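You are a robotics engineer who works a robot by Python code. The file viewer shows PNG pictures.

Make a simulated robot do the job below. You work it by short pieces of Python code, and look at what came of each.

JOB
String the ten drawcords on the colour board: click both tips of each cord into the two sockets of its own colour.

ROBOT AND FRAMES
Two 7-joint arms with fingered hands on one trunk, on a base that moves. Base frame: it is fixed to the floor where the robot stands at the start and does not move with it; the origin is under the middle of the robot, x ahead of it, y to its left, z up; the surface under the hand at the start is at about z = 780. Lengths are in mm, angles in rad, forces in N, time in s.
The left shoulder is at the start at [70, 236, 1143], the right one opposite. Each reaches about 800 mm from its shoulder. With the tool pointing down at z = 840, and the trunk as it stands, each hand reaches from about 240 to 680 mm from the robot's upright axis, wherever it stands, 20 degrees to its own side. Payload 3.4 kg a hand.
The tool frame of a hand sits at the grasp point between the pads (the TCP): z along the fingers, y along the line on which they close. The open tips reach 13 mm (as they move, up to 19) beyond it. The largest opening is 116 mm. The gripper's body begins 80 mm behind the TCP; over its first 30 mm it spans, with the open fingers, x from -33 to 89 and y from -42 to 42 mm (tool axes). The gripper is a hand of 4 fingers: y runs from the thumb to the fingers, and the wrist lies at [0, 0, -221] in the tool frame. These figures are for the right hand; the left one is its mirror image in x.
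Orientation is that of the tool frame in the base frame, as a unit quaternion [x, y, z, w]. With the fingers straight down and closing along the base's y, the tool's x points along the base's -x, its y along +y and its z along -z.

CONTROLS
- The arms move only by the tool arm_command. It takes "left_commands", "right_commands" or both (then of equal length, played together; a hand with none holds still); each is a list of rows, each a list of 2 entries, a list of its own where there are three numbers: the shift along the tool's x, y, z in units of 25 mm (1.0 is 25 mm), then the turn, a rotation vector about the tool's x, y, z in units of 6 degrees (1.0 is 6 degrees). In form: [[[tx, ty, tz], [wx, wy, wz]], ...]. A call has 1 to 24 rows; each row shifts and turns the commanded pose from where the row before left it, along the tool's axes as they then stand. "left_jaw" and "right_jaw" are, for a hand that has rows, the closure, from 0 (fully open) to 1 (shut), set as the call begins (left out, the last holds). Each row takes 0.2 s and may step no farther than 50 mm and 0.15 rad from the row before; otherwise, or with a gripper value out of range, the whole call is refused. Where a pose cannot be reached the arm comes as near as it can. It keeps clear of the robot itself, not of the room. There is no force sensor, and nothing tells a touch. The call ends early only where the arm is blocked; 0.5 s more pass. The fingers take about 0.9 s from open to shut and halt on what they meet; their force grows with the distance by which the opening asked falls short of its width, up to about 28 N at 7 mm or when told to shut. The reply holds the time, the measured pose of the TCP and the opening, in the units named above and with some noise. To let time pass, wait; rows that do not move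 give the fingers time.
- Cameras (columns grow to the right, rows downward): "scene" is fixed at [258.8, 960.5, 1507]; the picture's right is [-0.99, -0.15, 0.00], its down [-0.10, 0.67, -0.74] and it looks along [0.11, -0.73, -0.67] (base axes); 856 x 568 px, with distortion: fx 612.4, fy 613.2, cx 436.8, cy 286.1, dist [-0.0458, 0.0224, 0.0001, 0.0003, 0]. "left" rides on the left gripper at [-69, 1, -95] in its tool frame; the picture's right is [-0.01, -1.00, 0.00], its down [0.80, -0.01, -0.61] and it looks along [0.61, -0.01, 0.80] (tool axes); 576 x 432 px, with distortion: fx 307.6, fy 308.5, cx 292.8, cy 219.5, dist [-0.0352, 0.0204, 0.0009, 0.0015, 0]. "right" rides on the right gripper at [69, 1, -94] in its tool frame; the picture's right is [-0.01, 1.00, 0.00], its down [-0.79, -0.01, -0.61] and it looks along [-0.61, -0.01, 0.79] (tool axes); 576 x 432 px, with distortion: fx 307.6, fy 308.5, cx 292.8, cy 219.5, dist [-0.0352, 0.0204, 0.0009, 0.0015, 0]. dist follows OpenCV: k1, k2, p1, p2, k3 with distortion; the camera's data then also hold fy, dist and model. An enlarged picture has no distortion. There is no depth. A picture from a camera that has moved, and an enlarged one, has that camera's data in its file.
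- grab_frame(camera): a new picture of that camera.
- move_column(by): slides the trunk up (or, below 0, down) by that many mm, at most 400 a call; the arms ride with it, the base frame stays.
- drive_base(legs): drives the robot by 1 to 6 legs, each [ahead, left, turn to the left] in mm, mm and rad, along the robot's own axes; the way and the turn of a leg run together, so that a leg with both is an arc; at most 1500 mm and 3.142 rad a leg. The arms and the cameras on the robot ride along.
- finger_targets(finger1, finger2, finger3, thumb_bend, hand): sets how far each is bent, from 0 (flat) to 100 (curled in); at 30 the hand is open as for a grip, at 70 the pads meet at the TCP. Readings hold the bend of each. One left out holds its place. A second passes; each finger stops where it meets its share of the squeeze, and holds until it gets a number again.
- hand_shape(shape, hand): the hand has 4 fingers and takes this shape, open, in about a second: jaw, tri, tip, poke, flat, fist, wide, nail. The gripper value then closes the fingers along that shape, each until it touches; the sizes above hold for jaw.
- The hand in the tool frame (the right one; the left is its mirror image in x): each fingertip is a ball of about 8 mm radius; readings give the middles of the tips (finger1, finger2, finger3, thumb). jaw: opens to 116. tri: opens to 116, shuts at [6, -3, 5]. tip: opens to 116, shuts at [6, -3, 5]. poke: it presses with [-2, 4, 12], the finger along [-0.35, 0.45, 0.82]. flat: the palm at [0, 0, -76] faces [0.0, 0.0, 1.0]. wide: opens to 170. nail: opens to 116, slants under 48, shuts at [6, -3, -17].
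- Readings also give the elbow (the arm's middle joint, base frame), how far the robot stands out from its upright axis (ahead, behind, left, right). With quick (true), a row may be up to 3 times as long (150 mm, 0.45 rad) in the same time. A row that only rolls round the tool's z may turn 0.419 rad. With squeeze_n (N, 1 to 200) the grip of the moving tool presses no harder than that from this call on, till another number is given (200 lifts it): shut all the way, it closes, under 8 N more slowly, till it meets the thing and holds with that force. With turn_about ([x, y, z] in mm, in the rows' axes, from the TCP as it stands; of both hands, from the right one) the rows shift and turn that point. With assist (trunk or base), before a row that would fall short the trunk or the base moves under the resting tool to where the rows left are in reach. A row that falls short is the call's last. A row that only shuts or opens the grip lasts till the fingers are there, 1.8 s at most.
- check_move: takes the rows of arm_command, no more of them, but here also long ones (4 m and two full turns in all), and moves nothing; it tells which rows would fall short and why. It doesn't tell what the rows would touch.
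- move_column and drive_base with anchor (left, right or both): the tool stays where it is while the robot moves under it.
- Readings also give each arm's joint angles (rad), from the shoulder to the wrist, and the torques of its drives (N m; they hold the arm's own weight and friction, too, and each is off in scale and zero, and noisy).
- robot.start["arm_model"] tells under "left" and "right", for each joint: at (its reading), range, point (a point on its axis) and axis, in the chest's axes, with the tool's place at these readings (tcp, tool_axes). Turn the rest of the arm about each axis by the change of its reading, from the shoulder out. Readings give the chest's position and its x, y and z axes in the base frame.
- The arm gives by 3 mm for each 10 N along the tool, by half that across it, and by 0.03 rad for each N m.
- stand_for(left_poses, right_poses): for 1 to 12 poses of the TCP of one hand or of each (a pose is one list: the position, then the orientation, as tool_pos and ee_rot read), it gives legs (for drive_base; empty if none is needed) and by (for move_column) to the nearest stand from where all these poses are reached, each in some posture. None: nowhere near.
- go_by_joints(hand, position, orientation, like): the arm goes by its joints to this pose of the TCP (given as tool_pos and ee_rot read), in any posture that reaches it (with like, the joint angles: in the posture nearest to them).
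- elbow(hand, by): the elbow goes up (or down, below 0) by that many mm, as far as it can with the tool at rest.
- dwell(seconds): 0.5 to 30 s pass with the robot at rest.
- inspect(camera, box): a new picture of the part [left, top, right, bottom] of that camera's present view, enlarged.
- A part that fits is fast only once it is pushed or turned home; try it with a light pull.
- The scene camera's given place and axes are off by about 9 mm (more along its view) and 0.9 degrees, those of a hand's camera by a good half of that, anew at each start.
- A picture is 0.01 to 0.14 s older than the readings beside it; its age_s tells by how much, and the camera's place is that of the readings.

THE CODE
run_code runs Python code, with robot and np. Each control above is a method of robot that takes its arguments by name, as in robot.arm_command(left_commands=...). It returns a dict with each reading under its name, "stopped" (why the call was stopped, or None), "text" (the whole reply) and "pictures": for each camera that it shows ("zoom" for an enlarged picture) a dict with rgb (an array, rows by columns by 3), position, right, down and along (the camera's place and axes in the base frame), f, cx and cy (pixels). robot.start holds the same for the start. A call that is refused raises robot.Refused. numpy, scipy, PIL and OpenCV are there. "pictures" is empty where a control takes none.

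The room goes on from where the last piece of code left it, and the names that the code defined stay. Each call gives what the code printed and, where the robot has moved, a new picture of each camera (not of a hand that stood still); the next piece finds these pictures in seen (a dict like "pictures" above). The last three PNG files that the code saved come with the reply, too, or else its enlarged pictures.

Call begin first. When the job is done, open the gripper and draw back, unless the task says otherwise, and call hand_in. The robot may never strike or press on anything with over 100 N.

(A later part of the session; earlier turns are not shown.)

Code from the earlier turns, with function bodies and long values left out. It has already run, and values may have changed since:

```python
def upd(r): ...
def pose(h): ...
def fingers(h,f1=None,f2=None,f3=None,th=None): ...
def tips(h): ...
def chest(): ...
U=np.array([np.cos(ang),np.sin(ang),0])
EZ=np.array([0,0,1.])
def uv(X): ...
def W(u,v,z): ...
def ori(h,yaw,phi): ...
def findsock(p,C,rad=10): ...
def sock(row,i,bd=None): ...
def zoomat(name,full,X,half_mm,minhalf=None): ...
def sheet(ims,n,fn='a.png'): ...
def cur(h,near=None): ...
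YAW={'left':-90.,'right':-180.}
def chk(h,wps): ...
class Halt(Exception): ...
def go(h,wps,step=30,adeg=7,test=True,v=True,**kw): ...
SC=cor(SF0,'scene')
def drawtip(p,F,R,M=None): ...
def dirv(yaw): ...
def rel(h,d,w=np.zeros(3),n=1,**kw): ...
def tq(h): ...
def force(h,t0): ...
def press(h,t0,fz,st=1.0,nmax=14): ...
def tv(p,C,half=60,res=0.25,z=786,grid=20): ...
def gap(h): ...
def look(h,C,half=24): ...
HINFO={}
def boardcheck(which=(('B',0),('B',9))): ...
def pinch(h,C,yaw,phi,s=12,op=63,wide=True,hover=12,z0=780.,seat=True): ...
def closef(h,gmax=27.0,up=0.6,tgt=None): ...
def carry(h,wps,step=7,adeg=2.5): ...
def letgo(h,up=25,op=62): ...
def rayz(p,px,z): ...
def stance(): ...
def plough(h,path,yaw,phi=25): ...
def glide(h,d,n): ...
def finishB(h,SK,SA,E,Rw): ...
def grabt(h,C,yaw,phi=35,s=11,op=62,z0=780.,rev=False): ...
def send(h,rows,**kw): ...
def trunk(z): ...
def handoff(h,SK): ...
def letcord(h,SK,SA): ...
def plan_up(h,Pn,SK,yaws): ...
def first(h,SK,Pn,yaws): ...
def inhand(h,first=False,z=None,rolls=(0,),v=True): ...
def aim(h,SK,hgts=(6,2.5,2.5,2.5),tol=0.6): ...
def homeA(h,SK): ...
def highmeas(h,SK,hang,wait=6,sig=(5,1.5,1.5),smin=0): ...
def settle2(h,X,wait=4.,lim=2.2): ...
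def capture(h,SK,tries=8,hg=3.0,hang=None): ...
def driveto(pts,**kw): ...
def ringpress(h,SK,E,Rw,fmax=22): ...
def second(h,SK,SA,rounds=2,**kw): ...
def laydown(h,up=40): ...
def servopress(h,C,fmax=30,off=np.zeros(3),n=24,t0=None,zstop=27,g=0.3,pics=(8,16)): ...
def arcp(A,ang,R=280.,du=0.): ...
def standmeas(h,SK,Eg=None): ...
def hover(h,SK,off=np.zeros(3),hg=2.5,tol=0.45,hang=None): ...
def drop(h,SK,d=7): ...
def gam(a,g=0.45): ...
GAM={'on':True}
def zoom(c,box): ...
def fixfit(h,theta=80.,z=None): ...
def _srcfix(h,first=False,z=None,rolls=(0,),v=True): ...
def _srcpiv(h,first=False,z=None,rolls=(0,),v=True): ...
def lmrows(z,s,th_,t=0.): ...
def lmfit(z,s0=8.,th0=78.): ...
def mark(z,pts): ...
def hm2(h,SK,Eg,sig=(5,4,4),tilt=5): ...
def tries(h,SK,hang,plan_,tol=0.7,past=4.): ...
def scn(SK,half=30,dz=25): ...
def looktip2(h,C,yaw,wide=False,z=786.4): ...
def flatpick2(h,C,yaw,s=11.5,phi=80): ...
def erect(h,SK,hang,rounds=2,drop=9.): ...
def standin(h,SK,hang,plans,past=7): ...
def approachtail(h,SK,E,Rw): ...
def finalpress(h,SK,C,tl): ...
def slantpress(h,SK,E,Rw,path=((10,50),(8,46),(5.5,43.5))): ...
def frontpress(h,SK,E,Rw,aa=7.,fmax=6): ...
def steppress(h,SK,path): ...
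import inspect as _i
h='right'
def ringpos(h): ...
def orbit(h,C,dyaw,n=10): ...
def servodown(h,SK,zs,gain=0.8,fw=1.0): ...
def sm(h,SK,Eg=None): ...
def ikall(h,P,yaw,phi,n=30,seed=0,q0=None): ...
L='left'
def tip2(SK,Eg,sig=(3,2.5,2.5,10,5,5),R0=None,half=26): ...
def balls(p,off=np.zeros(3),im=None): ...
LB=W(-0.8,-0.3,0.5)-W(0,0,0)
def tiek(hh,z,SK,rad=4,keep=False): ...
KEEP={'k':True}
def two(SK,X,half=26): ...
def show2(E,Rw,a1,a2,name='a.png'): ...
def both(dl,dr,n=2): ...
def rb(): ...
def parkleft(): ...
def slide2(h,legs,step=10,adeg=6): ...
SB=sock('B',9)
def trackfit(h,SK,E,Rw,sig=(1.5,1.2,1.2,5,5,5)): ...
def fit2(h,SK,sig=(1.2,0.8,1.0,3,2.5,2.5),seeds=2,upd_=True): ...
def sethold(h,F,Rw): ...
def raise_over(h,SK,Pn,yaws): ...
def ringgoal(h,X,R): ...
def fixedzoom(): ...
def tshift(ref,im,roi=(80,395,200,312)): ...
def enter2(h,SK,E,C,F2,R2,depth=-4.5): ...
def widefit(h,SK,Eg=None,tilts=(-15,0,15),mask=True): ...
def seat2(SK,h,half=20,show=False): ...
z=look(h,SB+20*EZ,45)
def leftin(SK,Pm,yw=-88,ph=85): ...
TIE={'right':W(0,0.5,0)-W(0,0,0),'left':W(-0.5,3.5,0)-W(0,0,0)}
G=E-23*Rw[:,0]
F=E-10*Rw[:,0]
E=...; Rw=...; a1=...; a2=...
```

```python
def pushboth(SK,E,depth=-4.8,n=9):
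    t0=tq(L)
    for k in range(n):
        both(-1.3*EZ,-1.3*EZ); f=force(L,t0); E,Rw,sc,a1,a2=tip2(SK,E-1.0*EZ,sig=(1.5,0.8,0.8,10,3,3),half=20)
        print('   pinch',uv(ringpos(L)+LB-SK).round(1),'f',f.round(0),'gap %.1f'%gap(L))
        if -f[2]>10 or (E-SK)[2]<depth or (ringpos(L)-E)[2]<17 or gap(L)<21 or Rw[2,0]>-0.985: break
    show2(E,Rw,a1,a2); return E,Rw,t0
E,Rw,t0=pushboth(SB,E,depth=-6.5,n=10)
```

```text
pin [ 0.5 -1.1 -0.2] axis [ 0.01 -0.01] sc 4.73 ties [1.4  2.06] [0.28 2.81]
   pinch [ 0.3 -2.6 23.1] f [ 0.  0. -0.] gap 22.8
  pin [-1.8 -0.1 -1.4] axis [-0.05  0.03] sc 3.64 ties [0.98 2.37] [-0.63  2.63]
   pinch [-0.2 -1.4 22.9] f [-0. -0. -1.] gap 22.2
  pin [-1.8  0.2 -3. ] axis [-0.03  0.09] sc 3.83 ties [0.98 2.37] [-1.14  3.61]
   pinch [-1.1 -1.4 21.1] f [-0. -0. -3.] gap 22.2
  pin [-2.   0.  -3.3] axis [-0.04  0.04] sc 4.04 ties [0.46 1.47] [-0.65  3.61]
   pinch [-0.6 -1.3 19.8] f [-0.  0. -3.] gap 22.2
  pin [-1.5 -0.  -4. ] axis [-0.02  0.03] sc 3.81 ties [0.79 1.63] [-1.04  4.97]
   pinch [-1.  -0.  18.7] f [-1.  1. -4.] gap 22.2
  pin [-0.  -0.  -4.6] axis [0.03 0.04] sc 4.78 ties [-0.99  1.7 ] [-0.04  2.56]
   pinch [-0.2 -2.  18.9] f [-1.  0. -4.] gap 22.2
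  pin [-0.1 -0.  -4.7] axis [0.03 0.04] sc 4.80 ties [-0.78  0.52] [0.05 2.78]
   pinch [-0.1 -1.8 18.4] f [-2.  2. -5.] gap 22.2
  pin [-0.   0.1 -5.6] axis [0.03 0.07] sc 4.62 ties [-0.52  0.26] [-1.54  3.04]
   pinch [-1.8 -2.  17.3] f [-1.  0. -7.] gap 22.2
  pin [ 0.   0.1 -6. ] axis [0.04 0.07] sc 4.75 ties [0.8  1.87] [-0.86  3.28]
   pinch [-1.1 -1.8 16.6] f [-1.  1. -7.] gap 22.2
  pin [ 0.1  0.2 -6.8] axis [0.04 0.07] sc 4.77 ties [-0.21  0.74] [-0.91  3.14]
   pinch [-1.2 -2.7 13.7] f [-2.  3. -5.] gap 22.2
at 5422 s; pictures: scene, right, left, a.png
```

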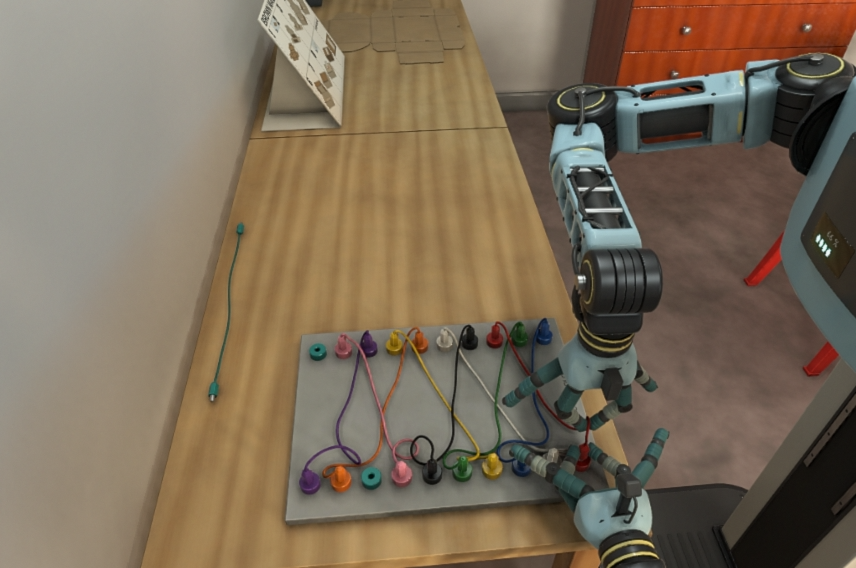

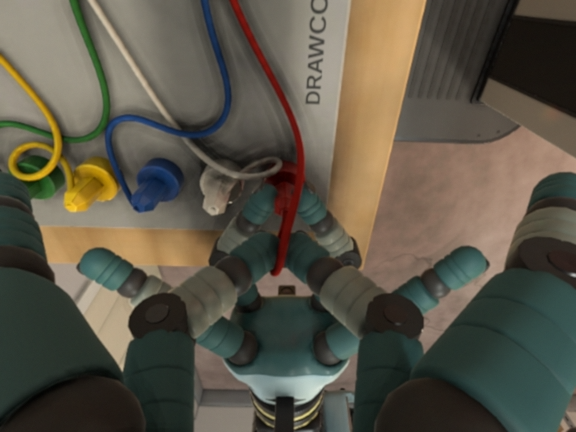

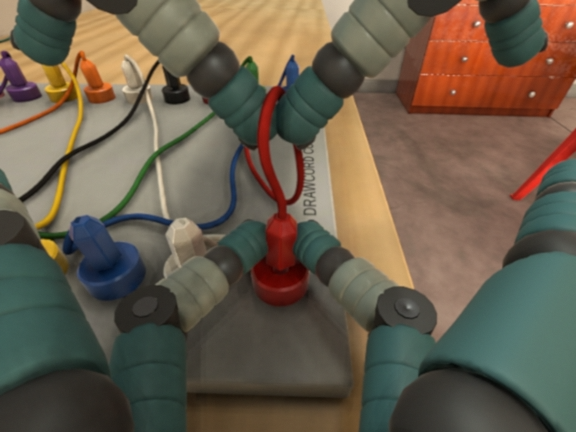

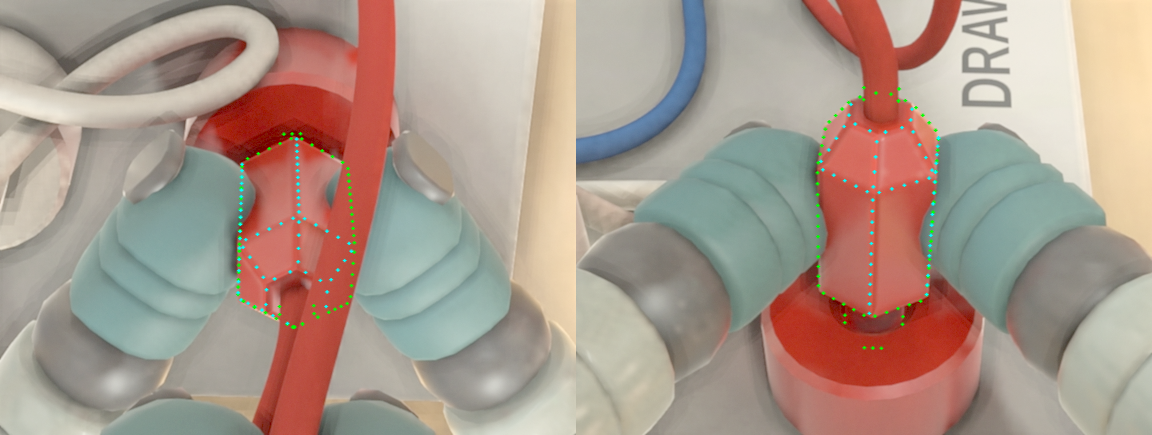

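```python
glide(L,W(0.7,1.2,-0.8)-W(0,0,0),3)
fingers(h,f2=60,f3=60); upd(robot.dwell(seconds=0.5)); glide(h,15*EZ,6)
for k in range(2):
    rel(L,-1.2*EZ); f=force(L,t0); E,Rw,sc,a1,a2=tip2(SB,E-0.7*EZ,sig=(1.5,0.8,0.8,10,3,3),half=20); print(f)
fingers(L,f2=64,f3=64); glide(L,-40*dirv(YAW[L])+10*EZ,8); glide(L,-25*dirv(YAW[L]),5)
i0=look(L,SB+12*EZ,24)['rgb']
def tophome(h,SK,fmax=23):
    rel(h,SK+60*EZ-ringpos(h),n=4); fingers(h,f2=74,f3=74)
    z=look(h,SK+12*EZ,30); C,sc=findsock(z,SK+TIE[h],2.5); print(uv(C-SK))
    rel(h,C+42*EZ-ringpos(h),n=3); rel(h,-2*EZ)
    log,ims=servopress(h,C,fmax=fmax,pics=())
    rel(h,30*EZ,n=4); fingers(h,f2=60,f3=60); return ims[-1]
i1=tophome(h,SB); i3=look(L,SB+12*EZ,24)['rgb']
E,Rw,sc,a1,a2=tip2(SB,SB-9.5*EZ,sig=(1.2,0.5,0.5,10,2,2),half=20)
sheet([i0,i1,i3],3,'a.png')
```

```text
pin [ 0.2  0.1 -7.7] axis [0.02 0.02] sc 5.08 ties [-0.41  1.61] [-0.17  3.8 ]
[-0.95  1.44 -6.42]
  pin [ 0.2  0.2 -9.7] axis [0.   0.03] sc 4.90 ties [-0.42  1.57] [0.25 4.35]
[ 1.29  0.82 -6.65]
[-0.71  1.27  0.  ]
[[ -0.5   0.7  41.1   0.    0.    0.   10.3]
 [  0.5   0.3  38.4   0.2  -1.3  -0.1  10.3]
 [  0.3   0.4  36.   -0.1  -0.9  -0.   10.3]
 [  0.7  -0.7  35.4  -0.3   0.5  -1.1  10.3]
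 [ -0.5   1.5  35.5  -1.1  -1.7  -0.9  10.3]
 [ -0.2   0.1  34.3  -1.3  -2.1  -1.4  10.3]
 [ -0.2   0.6  32.7  -0.2   0.3  -3.5  10.3]
 [ -0.1  -0.8  32.2  -1.3  -1.9  -3.4  10.3]
 [  0.4   0.5  32.   -1.1  -1.8  -6.2  11.2]
 [  0.2   0.9  31.6  -0.3   0.7  -8.7  11.2]
 [ -1.1   0.4  30.8  -0.8  -1.3  -9.7  11.2]
 [  0.7   0.9  30.3  -0.2  -1.3 -11.9  12.6]
 [  0.4   0.9  30.1  -2.4  -0.2 -15.9  11.5]
 [ -0.2  -0.3  31.6  -3.5  -1.8 -15.9  11. ]
 [ -0.2  -0.5  31.2  -3.4  -2.2 -17.6  11. ]
 [ -0.1  -0.5  31.2  -2.   -1.5 -21.2  11. ]
 [  0.3  -0.4  31.4  -4.   -1.2 -25.6  10.6]]
  pin [ 0.9 -0.6 -9.2] axis [0.02 0.04] sc 3.84 ties [-0.32  1.44] [-0.87  3.54]
at 5446 s; pictures: scene, right, left, a.png
```

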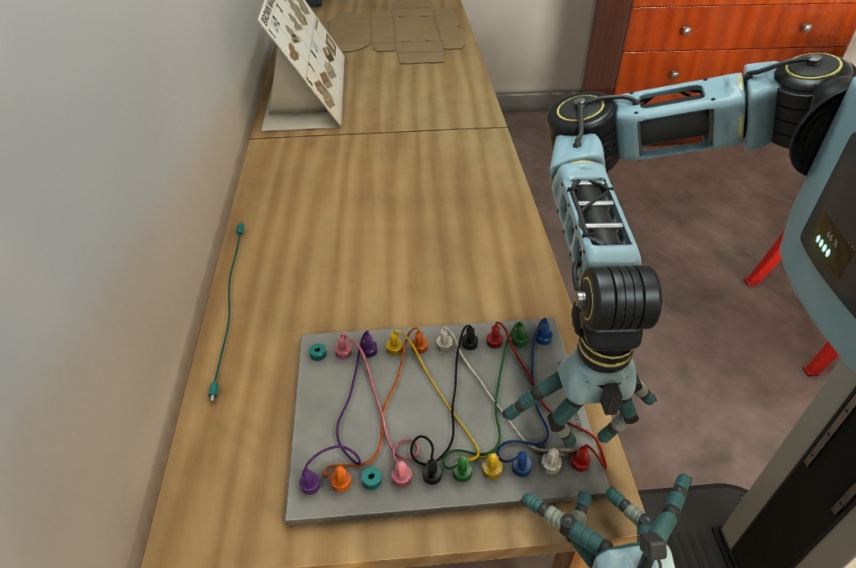

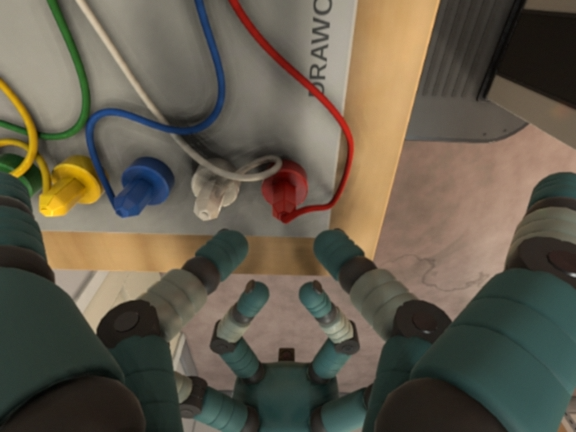

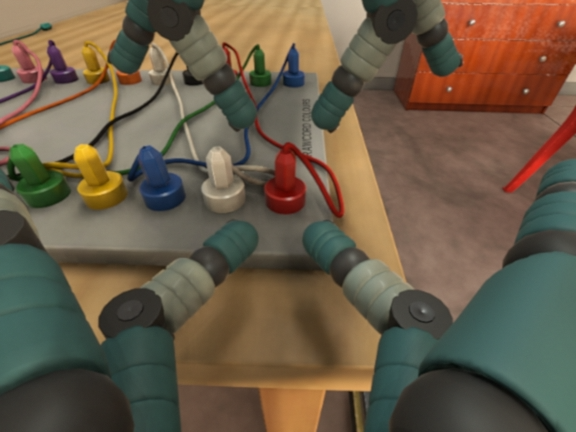

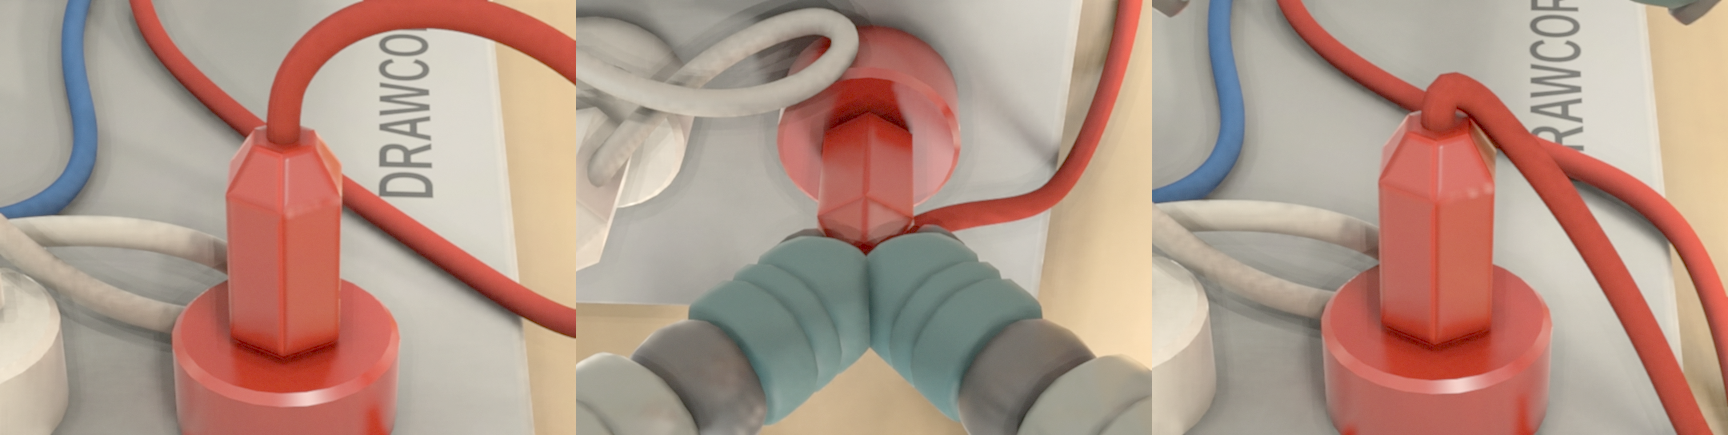

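```python
GAM['on']=False
glide(h,55*EZ,6)
go(L,[(W(255,640,900),-80,80),(W(320,800,960),-55,70)],v=False); parkleft()
go(h,[(W(330,330,940),180,0)])
boardcheck()
driveto([(-90,250),(140,190)]); trunk(1150)
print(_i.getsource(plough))
z=zoomat('scene',SC,W(760,110,784),210); sheet([tv(z,W(700,110,784),230,0.5,784,40)],1,'a.png')
```

```text
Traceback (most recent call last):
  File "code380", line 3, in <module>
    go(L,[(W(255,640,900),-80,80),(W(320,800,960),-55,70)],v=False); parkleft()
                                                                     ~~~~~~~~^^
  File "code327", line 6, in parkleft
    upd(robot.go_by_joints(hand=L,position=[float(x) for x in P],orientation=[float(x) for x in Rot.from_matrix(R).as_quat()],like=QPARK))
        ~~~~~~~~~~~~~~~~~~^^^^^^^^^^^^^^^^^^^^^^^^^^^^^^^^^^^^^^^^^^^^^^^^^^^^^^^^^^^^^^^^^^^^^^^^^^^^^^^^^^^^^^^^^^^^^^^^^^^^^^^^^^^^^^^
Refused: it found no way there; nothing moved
at 5451 s; pictures: scene, right, left
```

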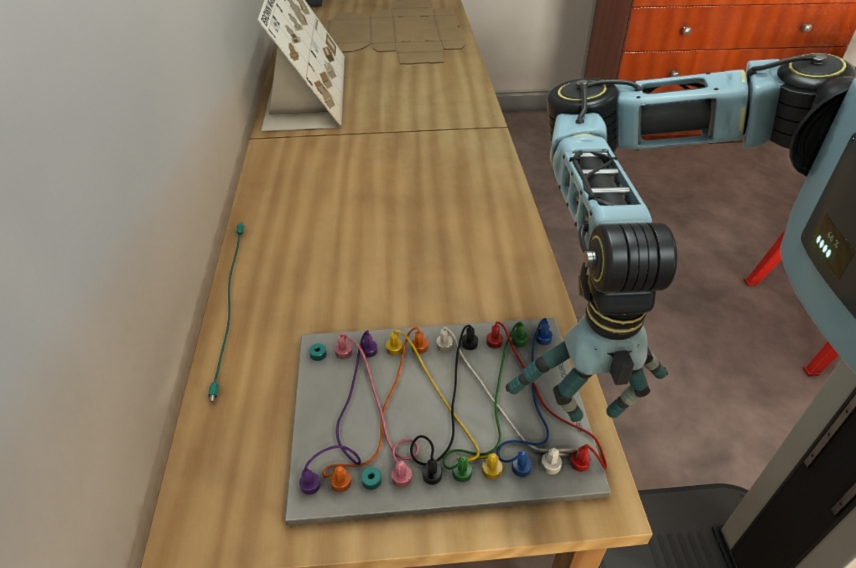

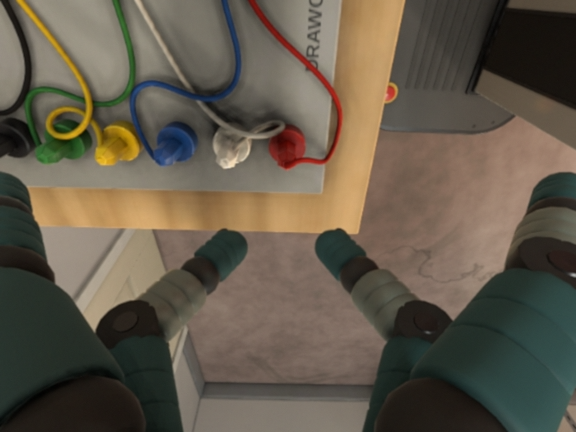

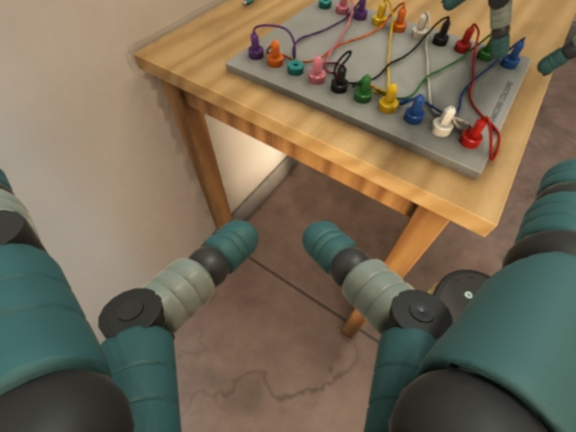

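```python
def parkleft2():
    b=stance()[0]
    for du,dv,zz,yw,ph in ((455,345,-217,-55,70),(430,420,-200,-35,60),(400,480,-180,-10,45)):
        try:
            go(L,[(W(b[0]+du,b[1]+dv,chest()[0][2]+zz),yw,ph)],v=False); parkleft(); return
        except (robot.Refused,Halt) as e: print('no',str(e)[:150])
    raise Halt('not parked')
parkleft2()
go(h,[(W(330,330,940),180,0)])
boardcheck()
driveto([(-90,250),(140,190)]); trunk(1150)
z=zoomat('scene',SC,W(760,110,784),210); sheet([tv(z,W(700,110,784),230,0.5,784,40)],1,'a.png')
```

```text
left at [ 165.11 1036.78  953.48] [0.548, 2.122, -0.956, 1.742, -1.14, 1.189, -1.52]
right pinch [329.78 329.91 938.89] err [-0.22 -0.09 -1.11] yaw 180.2 phi 0.3 q [ 1.36  0.71 -1.34  1.96  1.46 -1.71 -0.35] elb [ 183.   57. 1123.]
 board shift [ 0.06 -0.1   0.02  0.08]
 base -87 252 -0 pinch [352.17 133.95 940.62] q [ 1.36  0.71 -1.34  1.96  1.46 -1.71 -0.35]
 base 139 189 -0 pinch [577.87  69.19 939.56] q [ 1.36  0.71 -1.34  1.96  1.46 -1.71 -0.35]
 chest z 1154
at 5464 s; pictures: scene, right, left, a.png
```

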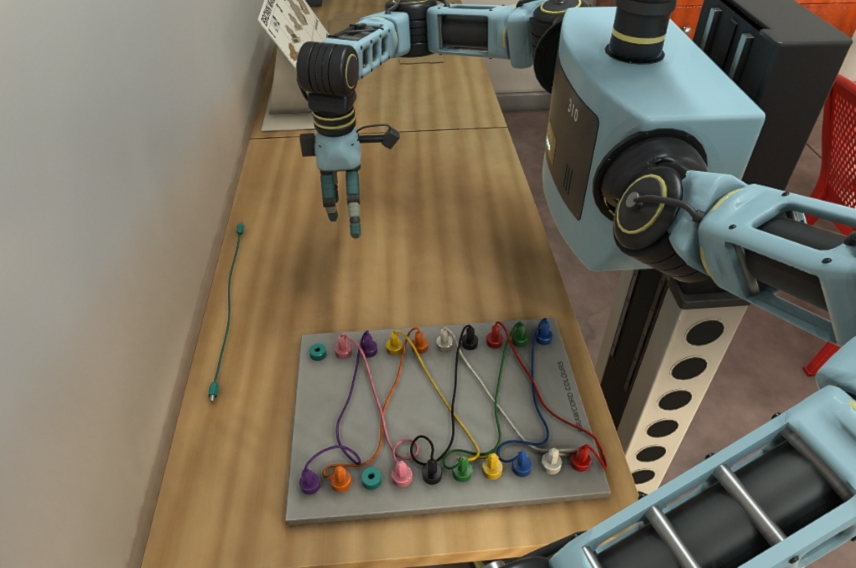

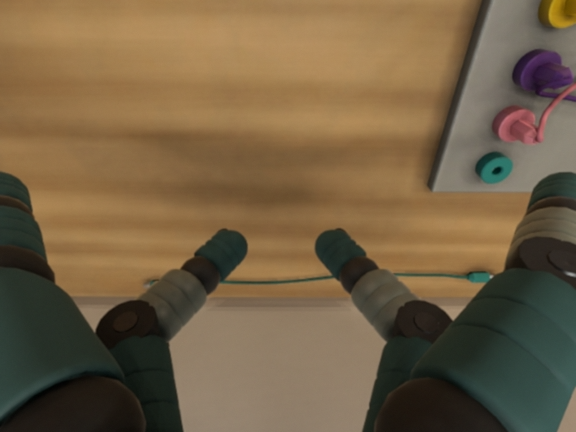

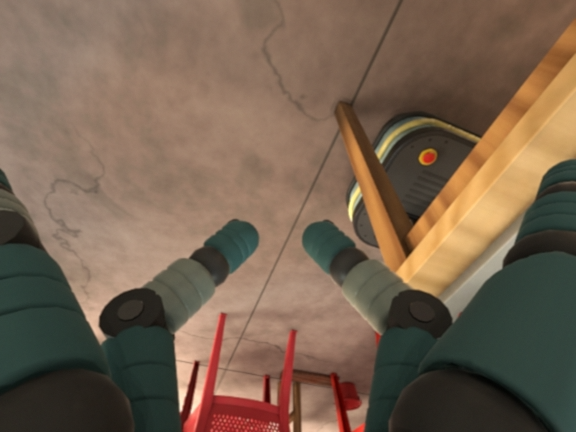

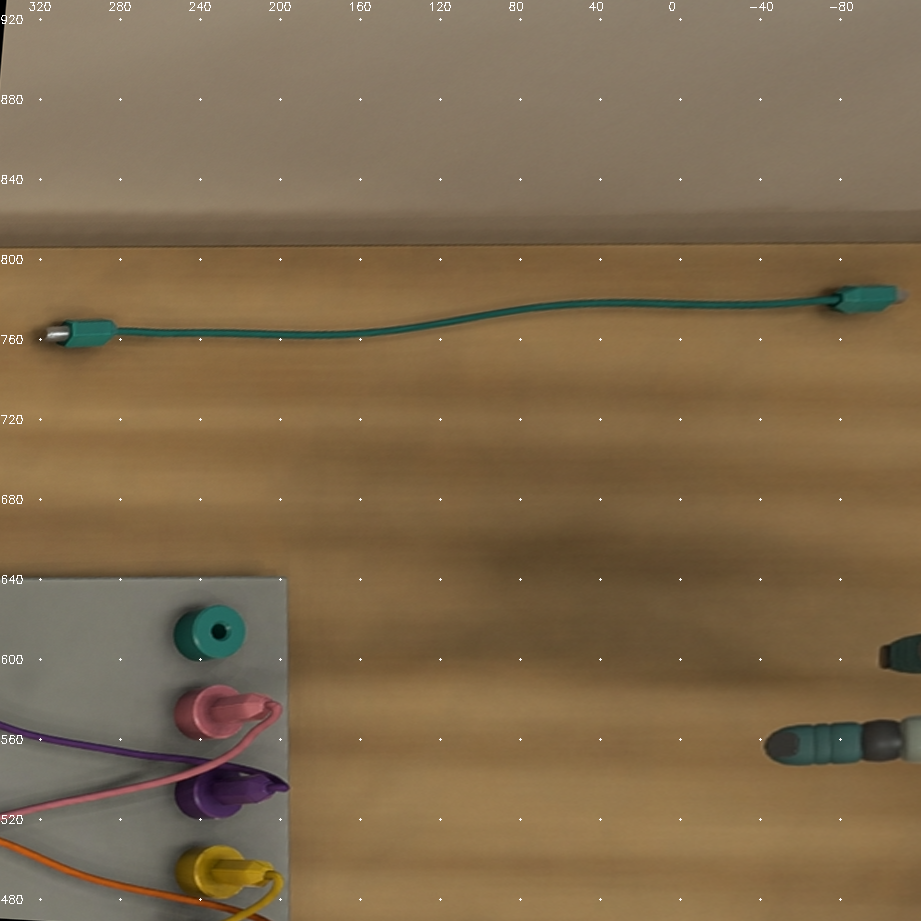

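```python
fingers(h,f2=72,f3=72)
go(h,[(W(740,150,860),180,-14)],step=15)
z=look(h,W(775,150,782),45); sheet([tv(z,W(775,150,782),45,0.2,782)],1,'a.png')
print(chk(h,[(W(779,150,825),180,-14),(W(779,150,788),180,-14),(W(740,120,788),180,-8),(W(680,95,788),180,3),(W(500,60,788),180,10)]))
```

```text
right pinch [740.77 150.63 860.71] err [0.77 0.63 0.71] yaw 180.0 phi -14.2 q [ 1.32  0.24 -1.45  1.23  1.11 -1.41 -0.57] elb [ 475.  -90. 1090.]
(True, 'every row is in reach')
at 5468 s; pictures: scene, right, a.png
```

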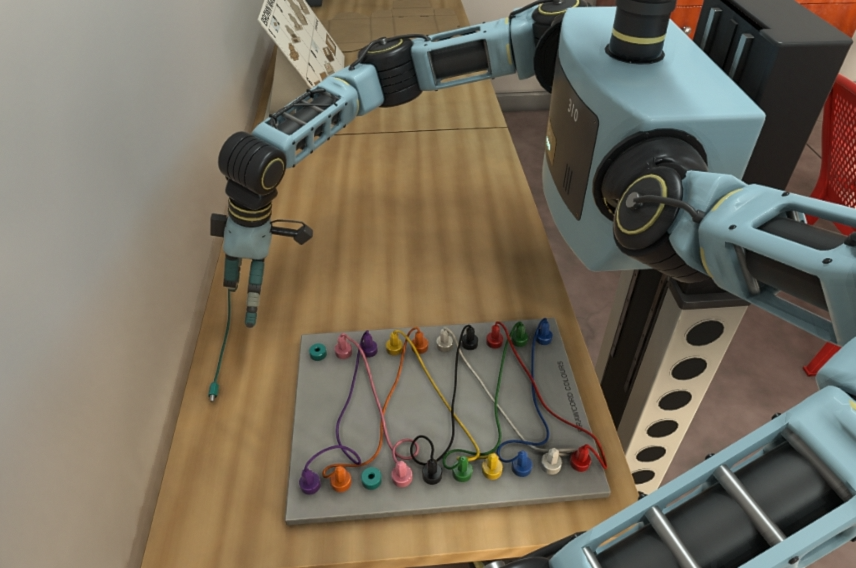

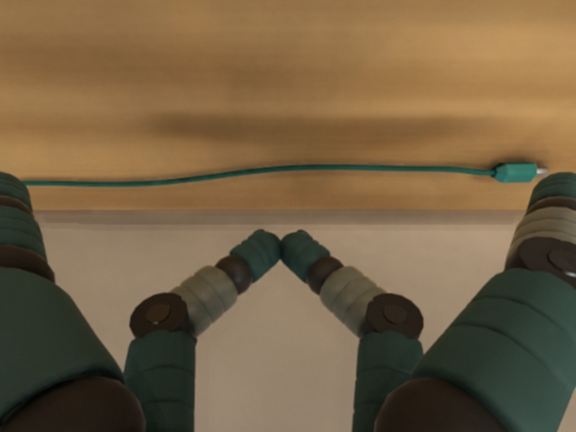

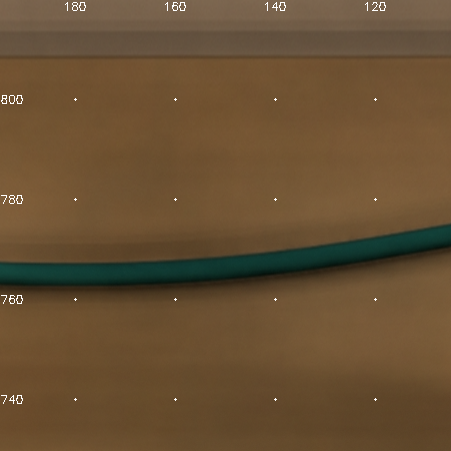

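```python
go(h,[(W(780,150,825),180,-14),(W(780,150,797),180,-14)],step=12,v=False); t0=tq(h)
f=press(h,t0,4,1.0,nmax=12); rel(h,(-f[2]/3.3-0.3)*EZ)
for u,v in ((745,130),(695,98)):
    d=W(u,v,0)-cur(h)[0]; d[2]=0; rel(h,d,n=int(np.ceil(np.linalg.norm(d)/8))); print(uv(cur(h)[0]),force(h,t0))
```

```text
press 10 [781.11 150.12 790.1 ] [ 0.78  0.07 -4.1 ]
[743.66 128.71 788.84] [-0.06 -0.93 -4.24]
[696.18  99.12 789.4 ] [-0.33 -1.21 -2.54]
at 5479 s; pictures: scene, right
```

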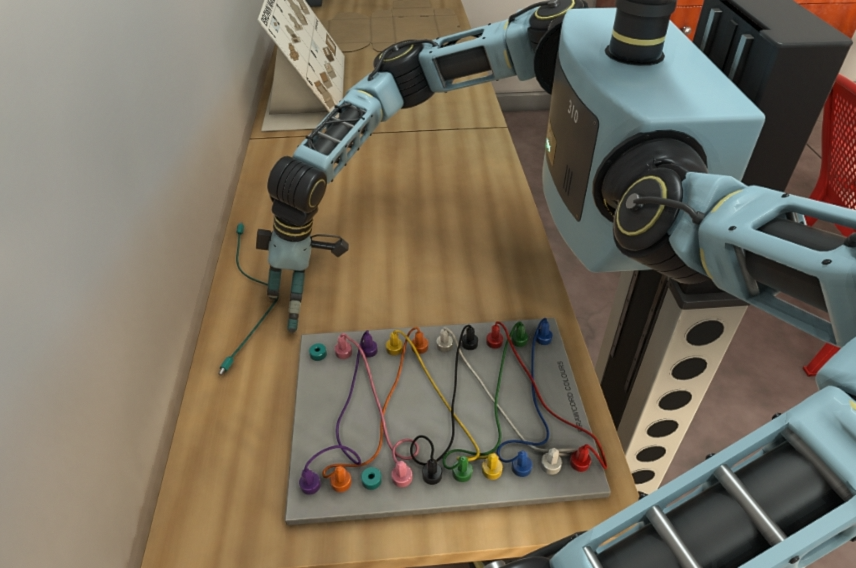

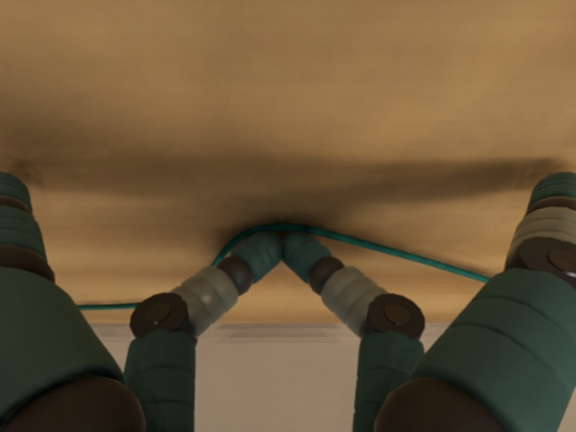

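```python
def rake(u,v,dphi=0):
    d=W(u,v,0)-cur(h)[0]; d[2]=0
    w=np.radians(dphi)*np.cross(dirv(YAW[h]),EZ)
    rel(h,d,w=w,n=int(max(np.ceil(np.linalg.norm(d)/8),abs(dphi)/2))); print(uv(cur(h)[0]),cur(h)[2],force(h,t0))
rake(680,70,0); rake(640,60,12); rake(560,55,6); rake(480,55,0)
```

```text
[679.33  69.05 788.6 ] -13.906258708274729 [-0.6  -2.03 -1.72]
[639.39  60.09 789.32] -1.8621860830847743 [-0.72 -1.42 -0.99]
[562.07  55.48 788.34] 4.1496421867545195 [-2.76 -1.53 -2.95]
[480.36  55.56 787.04] 4.1496421867545195 [-3.82 -1.75 -5.14]
at 5488 s; pictures: scene, right
```

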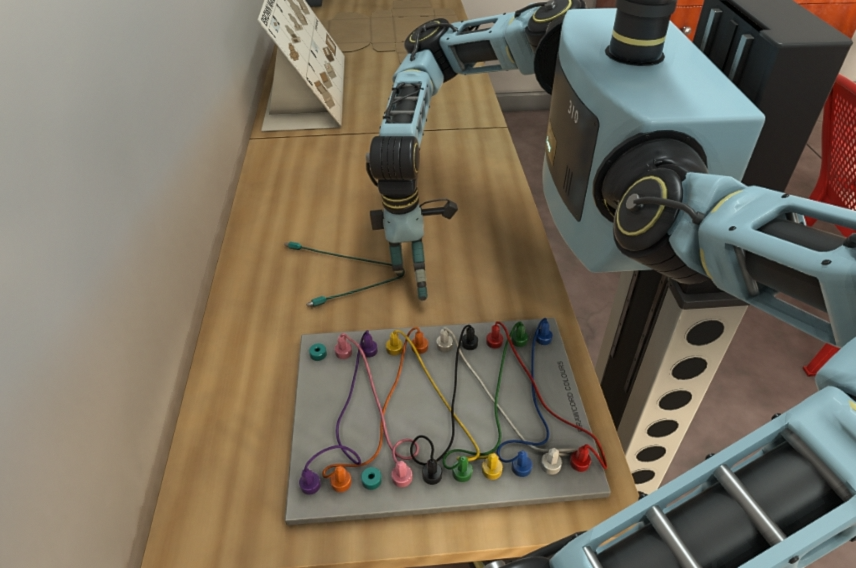

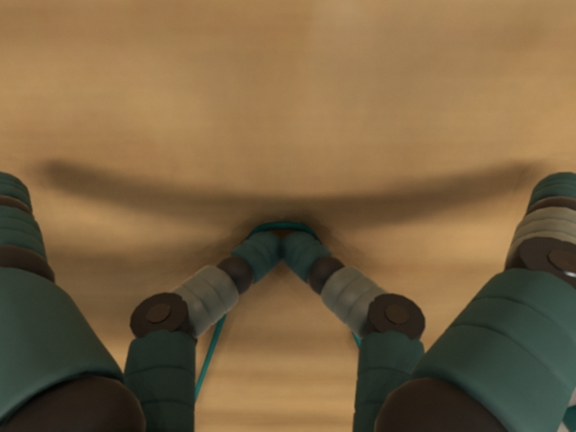

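```python
rel(h,8*U+2*EZ,n=2); rel(h,50*EZ,n=3); fingers(h,f2=60,f3=60)
T2=rayz(SC,(294,245),786); T1=rayz(SC,(317,301),786); print(uv(T1),uv(T2))
go(h,[(T2+W(5,-3,60)-W(0,0,0),155,12)])
z=look(h,T2,45); sheet([tv(z,T2,45,0.2)],1,'a.png')
```

```text
[620.04 123.66 786.  ] [670.86 -29.55 786.  ]
right pinch [674.27 -32.1  845.87] err [-1.6   0.45 -0.13] yaw 154.8 phi 12.3 q [ 1.28  0.66 -1.35  1.28  1.52 -1.64 -0.53] elb [ 434. -195. 1090.]
at 5492 s; pictures: scene, right, a.png
```

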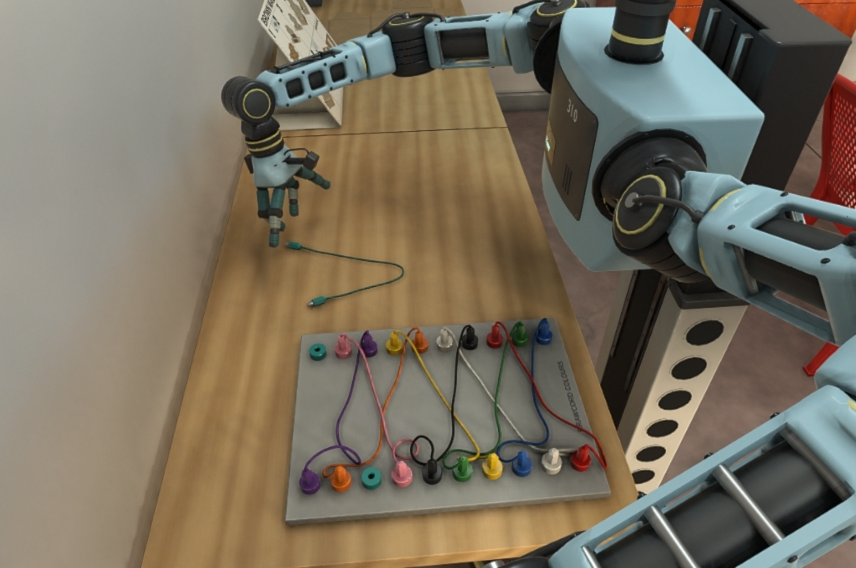

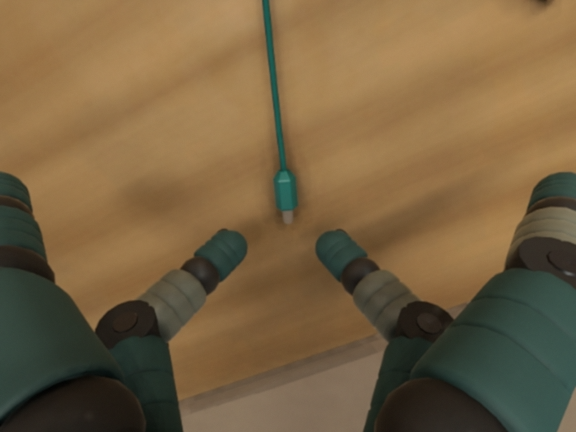

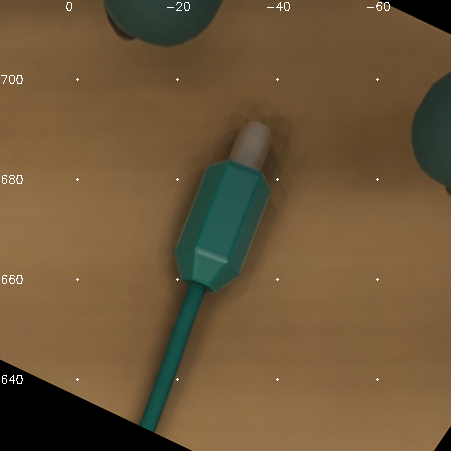

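```python
y,im=grabt(h,W(673,-29,786),-20,phi=15,s=10,rev=True); print(y,gap(h))
slide2(h,[(650,-90,135),(615,-180,110),(590,-272,95)],step=8); letgo(h,up=40)
z=zoomat('scene',SC,W(560,0,784),200); sheet([tv(z,W(560,-30,784),260,0.6,784,40)],1,'a.png')
```

```text
tip front [681.34 -32.7  785.53] yaw -21.2 pitch 0.4 roll 1.1 score 4.15
 tip front [681.71 -31.55 785.6 ] yaw -21.1 pitch 1.7 roll 1.7 score 4.50
 press 5 [672.65 -29.26 790.79] [ 0.41  1.01 -6.46]
 closed 0 [-18.4  11.6   6.8 -19.4 -11.    6.5]
158.89303305403593 22.6
 slid [648.86 -87.74 793.37] gap 19.8
 slid [ 615.84 -179.32  793.88] gap 19.8
 slid [ 587.96 -274.4   794.44] gap 19.8
at 5511 s; pictures: scene, right, a.png
```

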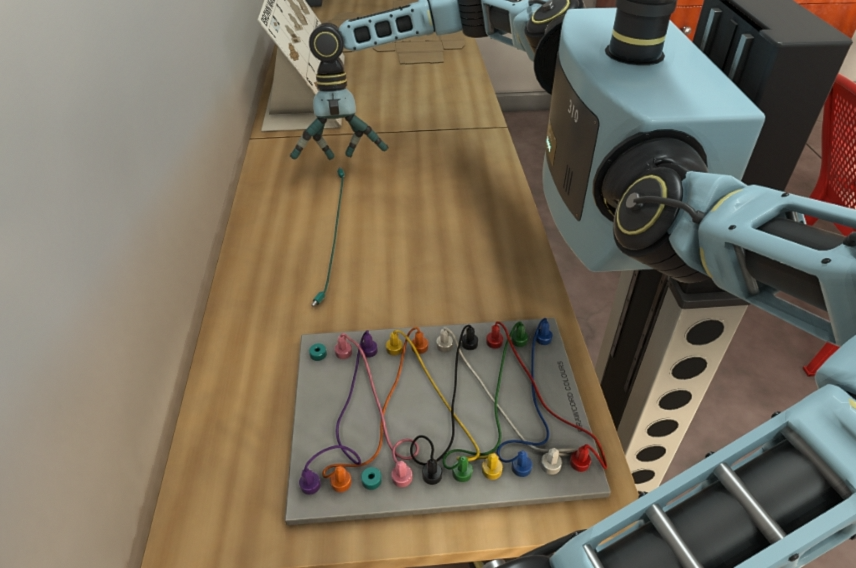

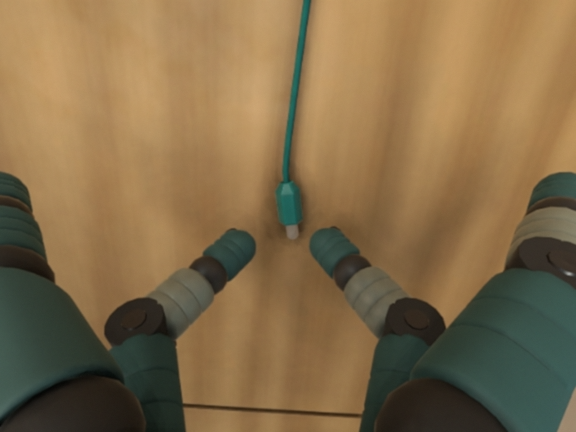

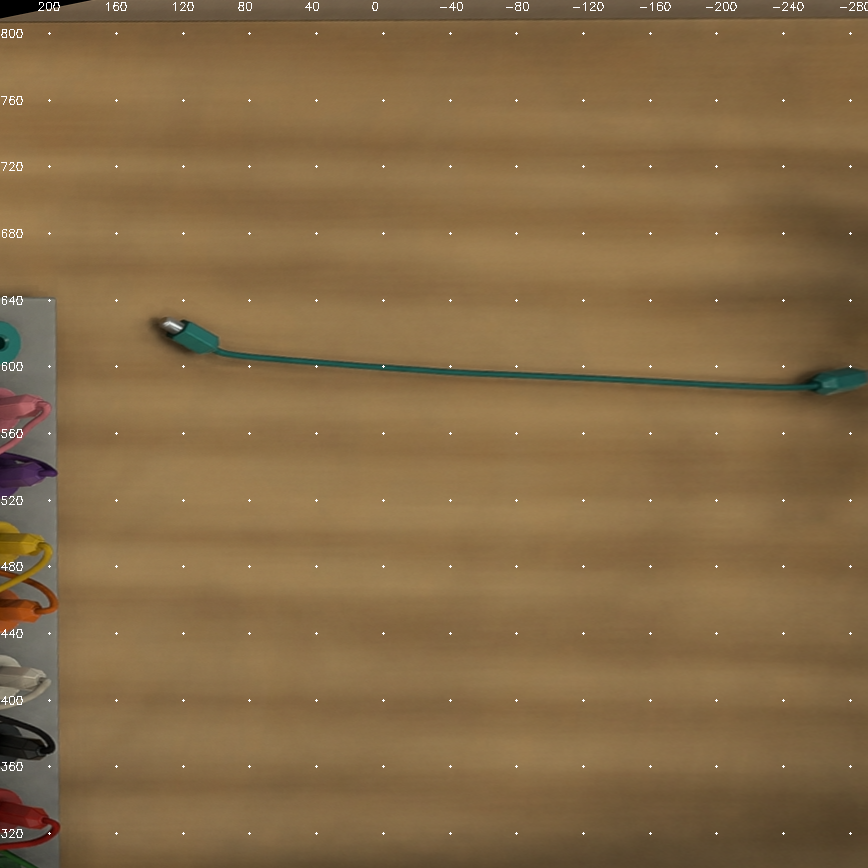

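```python
SA=sock('A',0); SB=sock('B',2)
go(h,[(W(590,-100,870),80,30),(W(603,88,835),63,70)])
y,im,t0=pinch(h,W(617,116,786),62,80,s=11.5,seat=False)
if gap(h)>27.5: closef(h)
rel(h,-0.8*EZ); f=press(h,t0,11,1.0); rel(h,(-f[2]/3.3-1.2)*EZ); rel(h,7*EZ,n=3)
F,Rw,im2=inhand(h,True); print(tips(h)[1:3].ravel(),HINFO['side']); sheet([im,im2],2,'a.png')
```

```text
right pinch [602.64  87.37 834.62] err [-0.36 -0.63 -0.38] yaw 62.9 phi 69.8 q [ 0.57  1.12 -1.14  1.94  2.37 -0.28  0.12] elb [ 290. -285. 1034.]
 tip front [624.32 123.59 784.67] yaw 60.7 pitch -0.6 roll -1.1 score 4.57
 tip front [624.84 125.77 784.11] yaw 60.7 pitch -0.9 roll -1.5 score 4.59
 press 7 [617.97 115.84 785.41] [-2.71 -1.24 -7.61]
 fine [ 0.35 -0.46] closed [-19.4  11.5   8.3 -19.4 -14.4   7.6] [-1.87  0.01 -3.3 ]
 press 3 [619.45 114.02 786.41] [ -1.09   2.16 -11.15]
 held: s -9.8 t 0.4 theta 80.7 roll -0.6 gap 26.2
[-19.4  11.5   8.3 -18.6 -14.7   7.1] -0.31027674726916243
at 5525 s; pictures: scene, right, a.png
```

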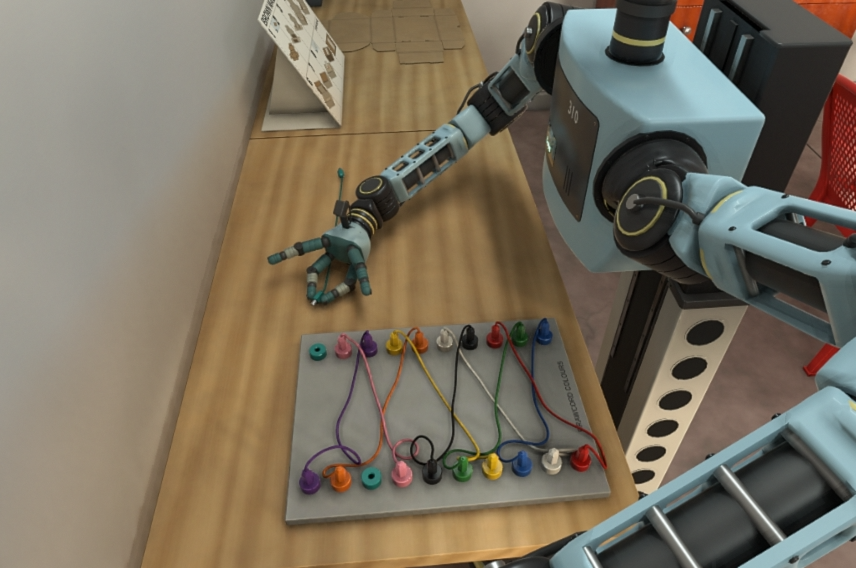

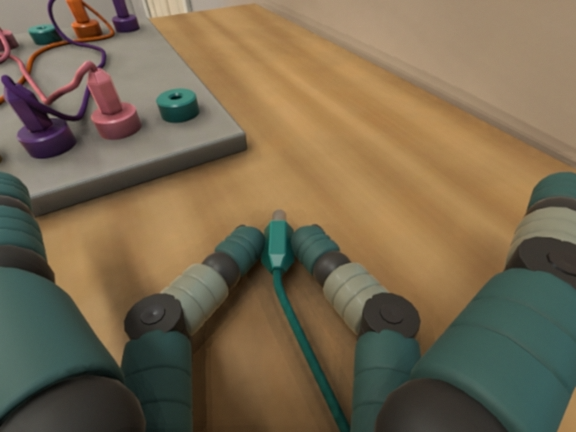

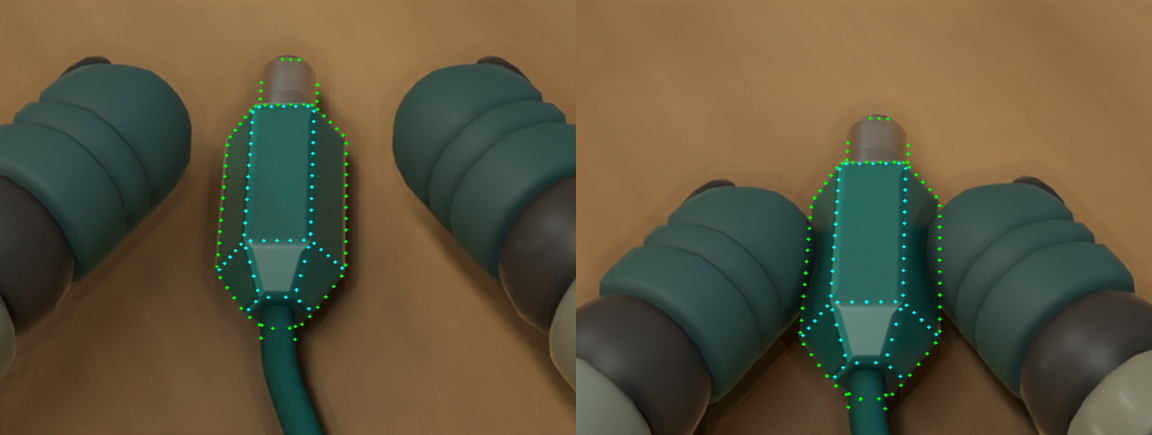

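```python
Pn=cur(h)[0]; ya=86; R90=ori(h,ya,80)
z=look(h,SA+5*EZ,28); C,sc=findsock(z,SA,5); print('tie',uv(C-SA))
X=SA-10.5*dirv(ya)+11*EZ
carry(h,[(Pn+(819-Pn[2])*EZ,pose(h)[1]),(ringgoal(h,X-45*dirv(ya)+2*EZ,R90),R90)],step=7,adeg=2)
z=look(h,SA+5*EZ,28); C,sc=findsock(z,SA,5); print('tie',uv(C-SA))
carry(h,[(ringgoal(h,X+0.5*(C-SA),R90),R90)],step=7,adeg=2)
ref=fixedzoom(); ims=[ref]; rel(h,-1.5*EZ); t0=tq(h); dy=0
for k in range(14):
    rel(h,-(0.9 if dy>-3 else 0.6)*EZ); f=force(h,t0); im=fixedzoom(); dx,dy,s=tshift(ref,im)
    print(uv(ringpos(h)-SA).round(1),f.round(1),dx,dy,'%.2f'%s,'gap %.1f'%gap(h))
    if dy<=-10 or -f[2]>12 or gap(h)<20: break
ims.append(im); rel(h,5*EZ,n=3); fingers(h,f2=74,f3=74); upd(robot.dwell(seconds=1.5)); ims.append(fixedzoom()); print(gap(h),tips(h)[1:3].ravel()); sheet(ims,3,'a.png')
```

```text
tie [ 0.46 -0.2   0.  ]
 at [608.31 191.47 817.21] q [ 0.56  0.62 -0.98  1.44  2.34 -0.84 -0.13] gap 26.2
tie [ 0.39 -1.48  0.  ]
 at [611.74 234.04 819.01] q [ 0.59  0.52 -1.01  1.41  2.28 -0.78 -0.08] gap 26.2
[ -0.4 -11.7  10.5] [-0.1 -0.2  0.2] 0 0 1.00 gap 26.2
[ -0.6 -13.1   7.8] [ 0.1  0.3 -0.1] 0 0 0.99 gap 26.2
[ -0.7 -13.    7.8] [-0.9 -1.5  1.2] 0 0 0.99 gap 26.2
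[ -0.  -13.2   7.4] [ 0.   0.3 -0.1] 0 0 0.98 gap 26.2
[ -0.2 -13.1   6.9] [-0.   0.1 -0.1] 0 0 0.98 gap 26.2
[ -0.  -11.6   6.2] [-1.4 -1.2 -0.8] 1 -2 0.97 gap 26.2
[  0.5 -10.4   5.5] [-0.8  0.  -2.9] 1 -7 0.97 gap 26.2
[  0.5 -10.4   5.3] [-1.2 -0.4 -2.3] 1 -12 0.97 gap 26.2
25.0 [-19.1  13.    6.3 -19.  -12.    5.9]
at 5538 s; pictures: scene, right, a.png
```

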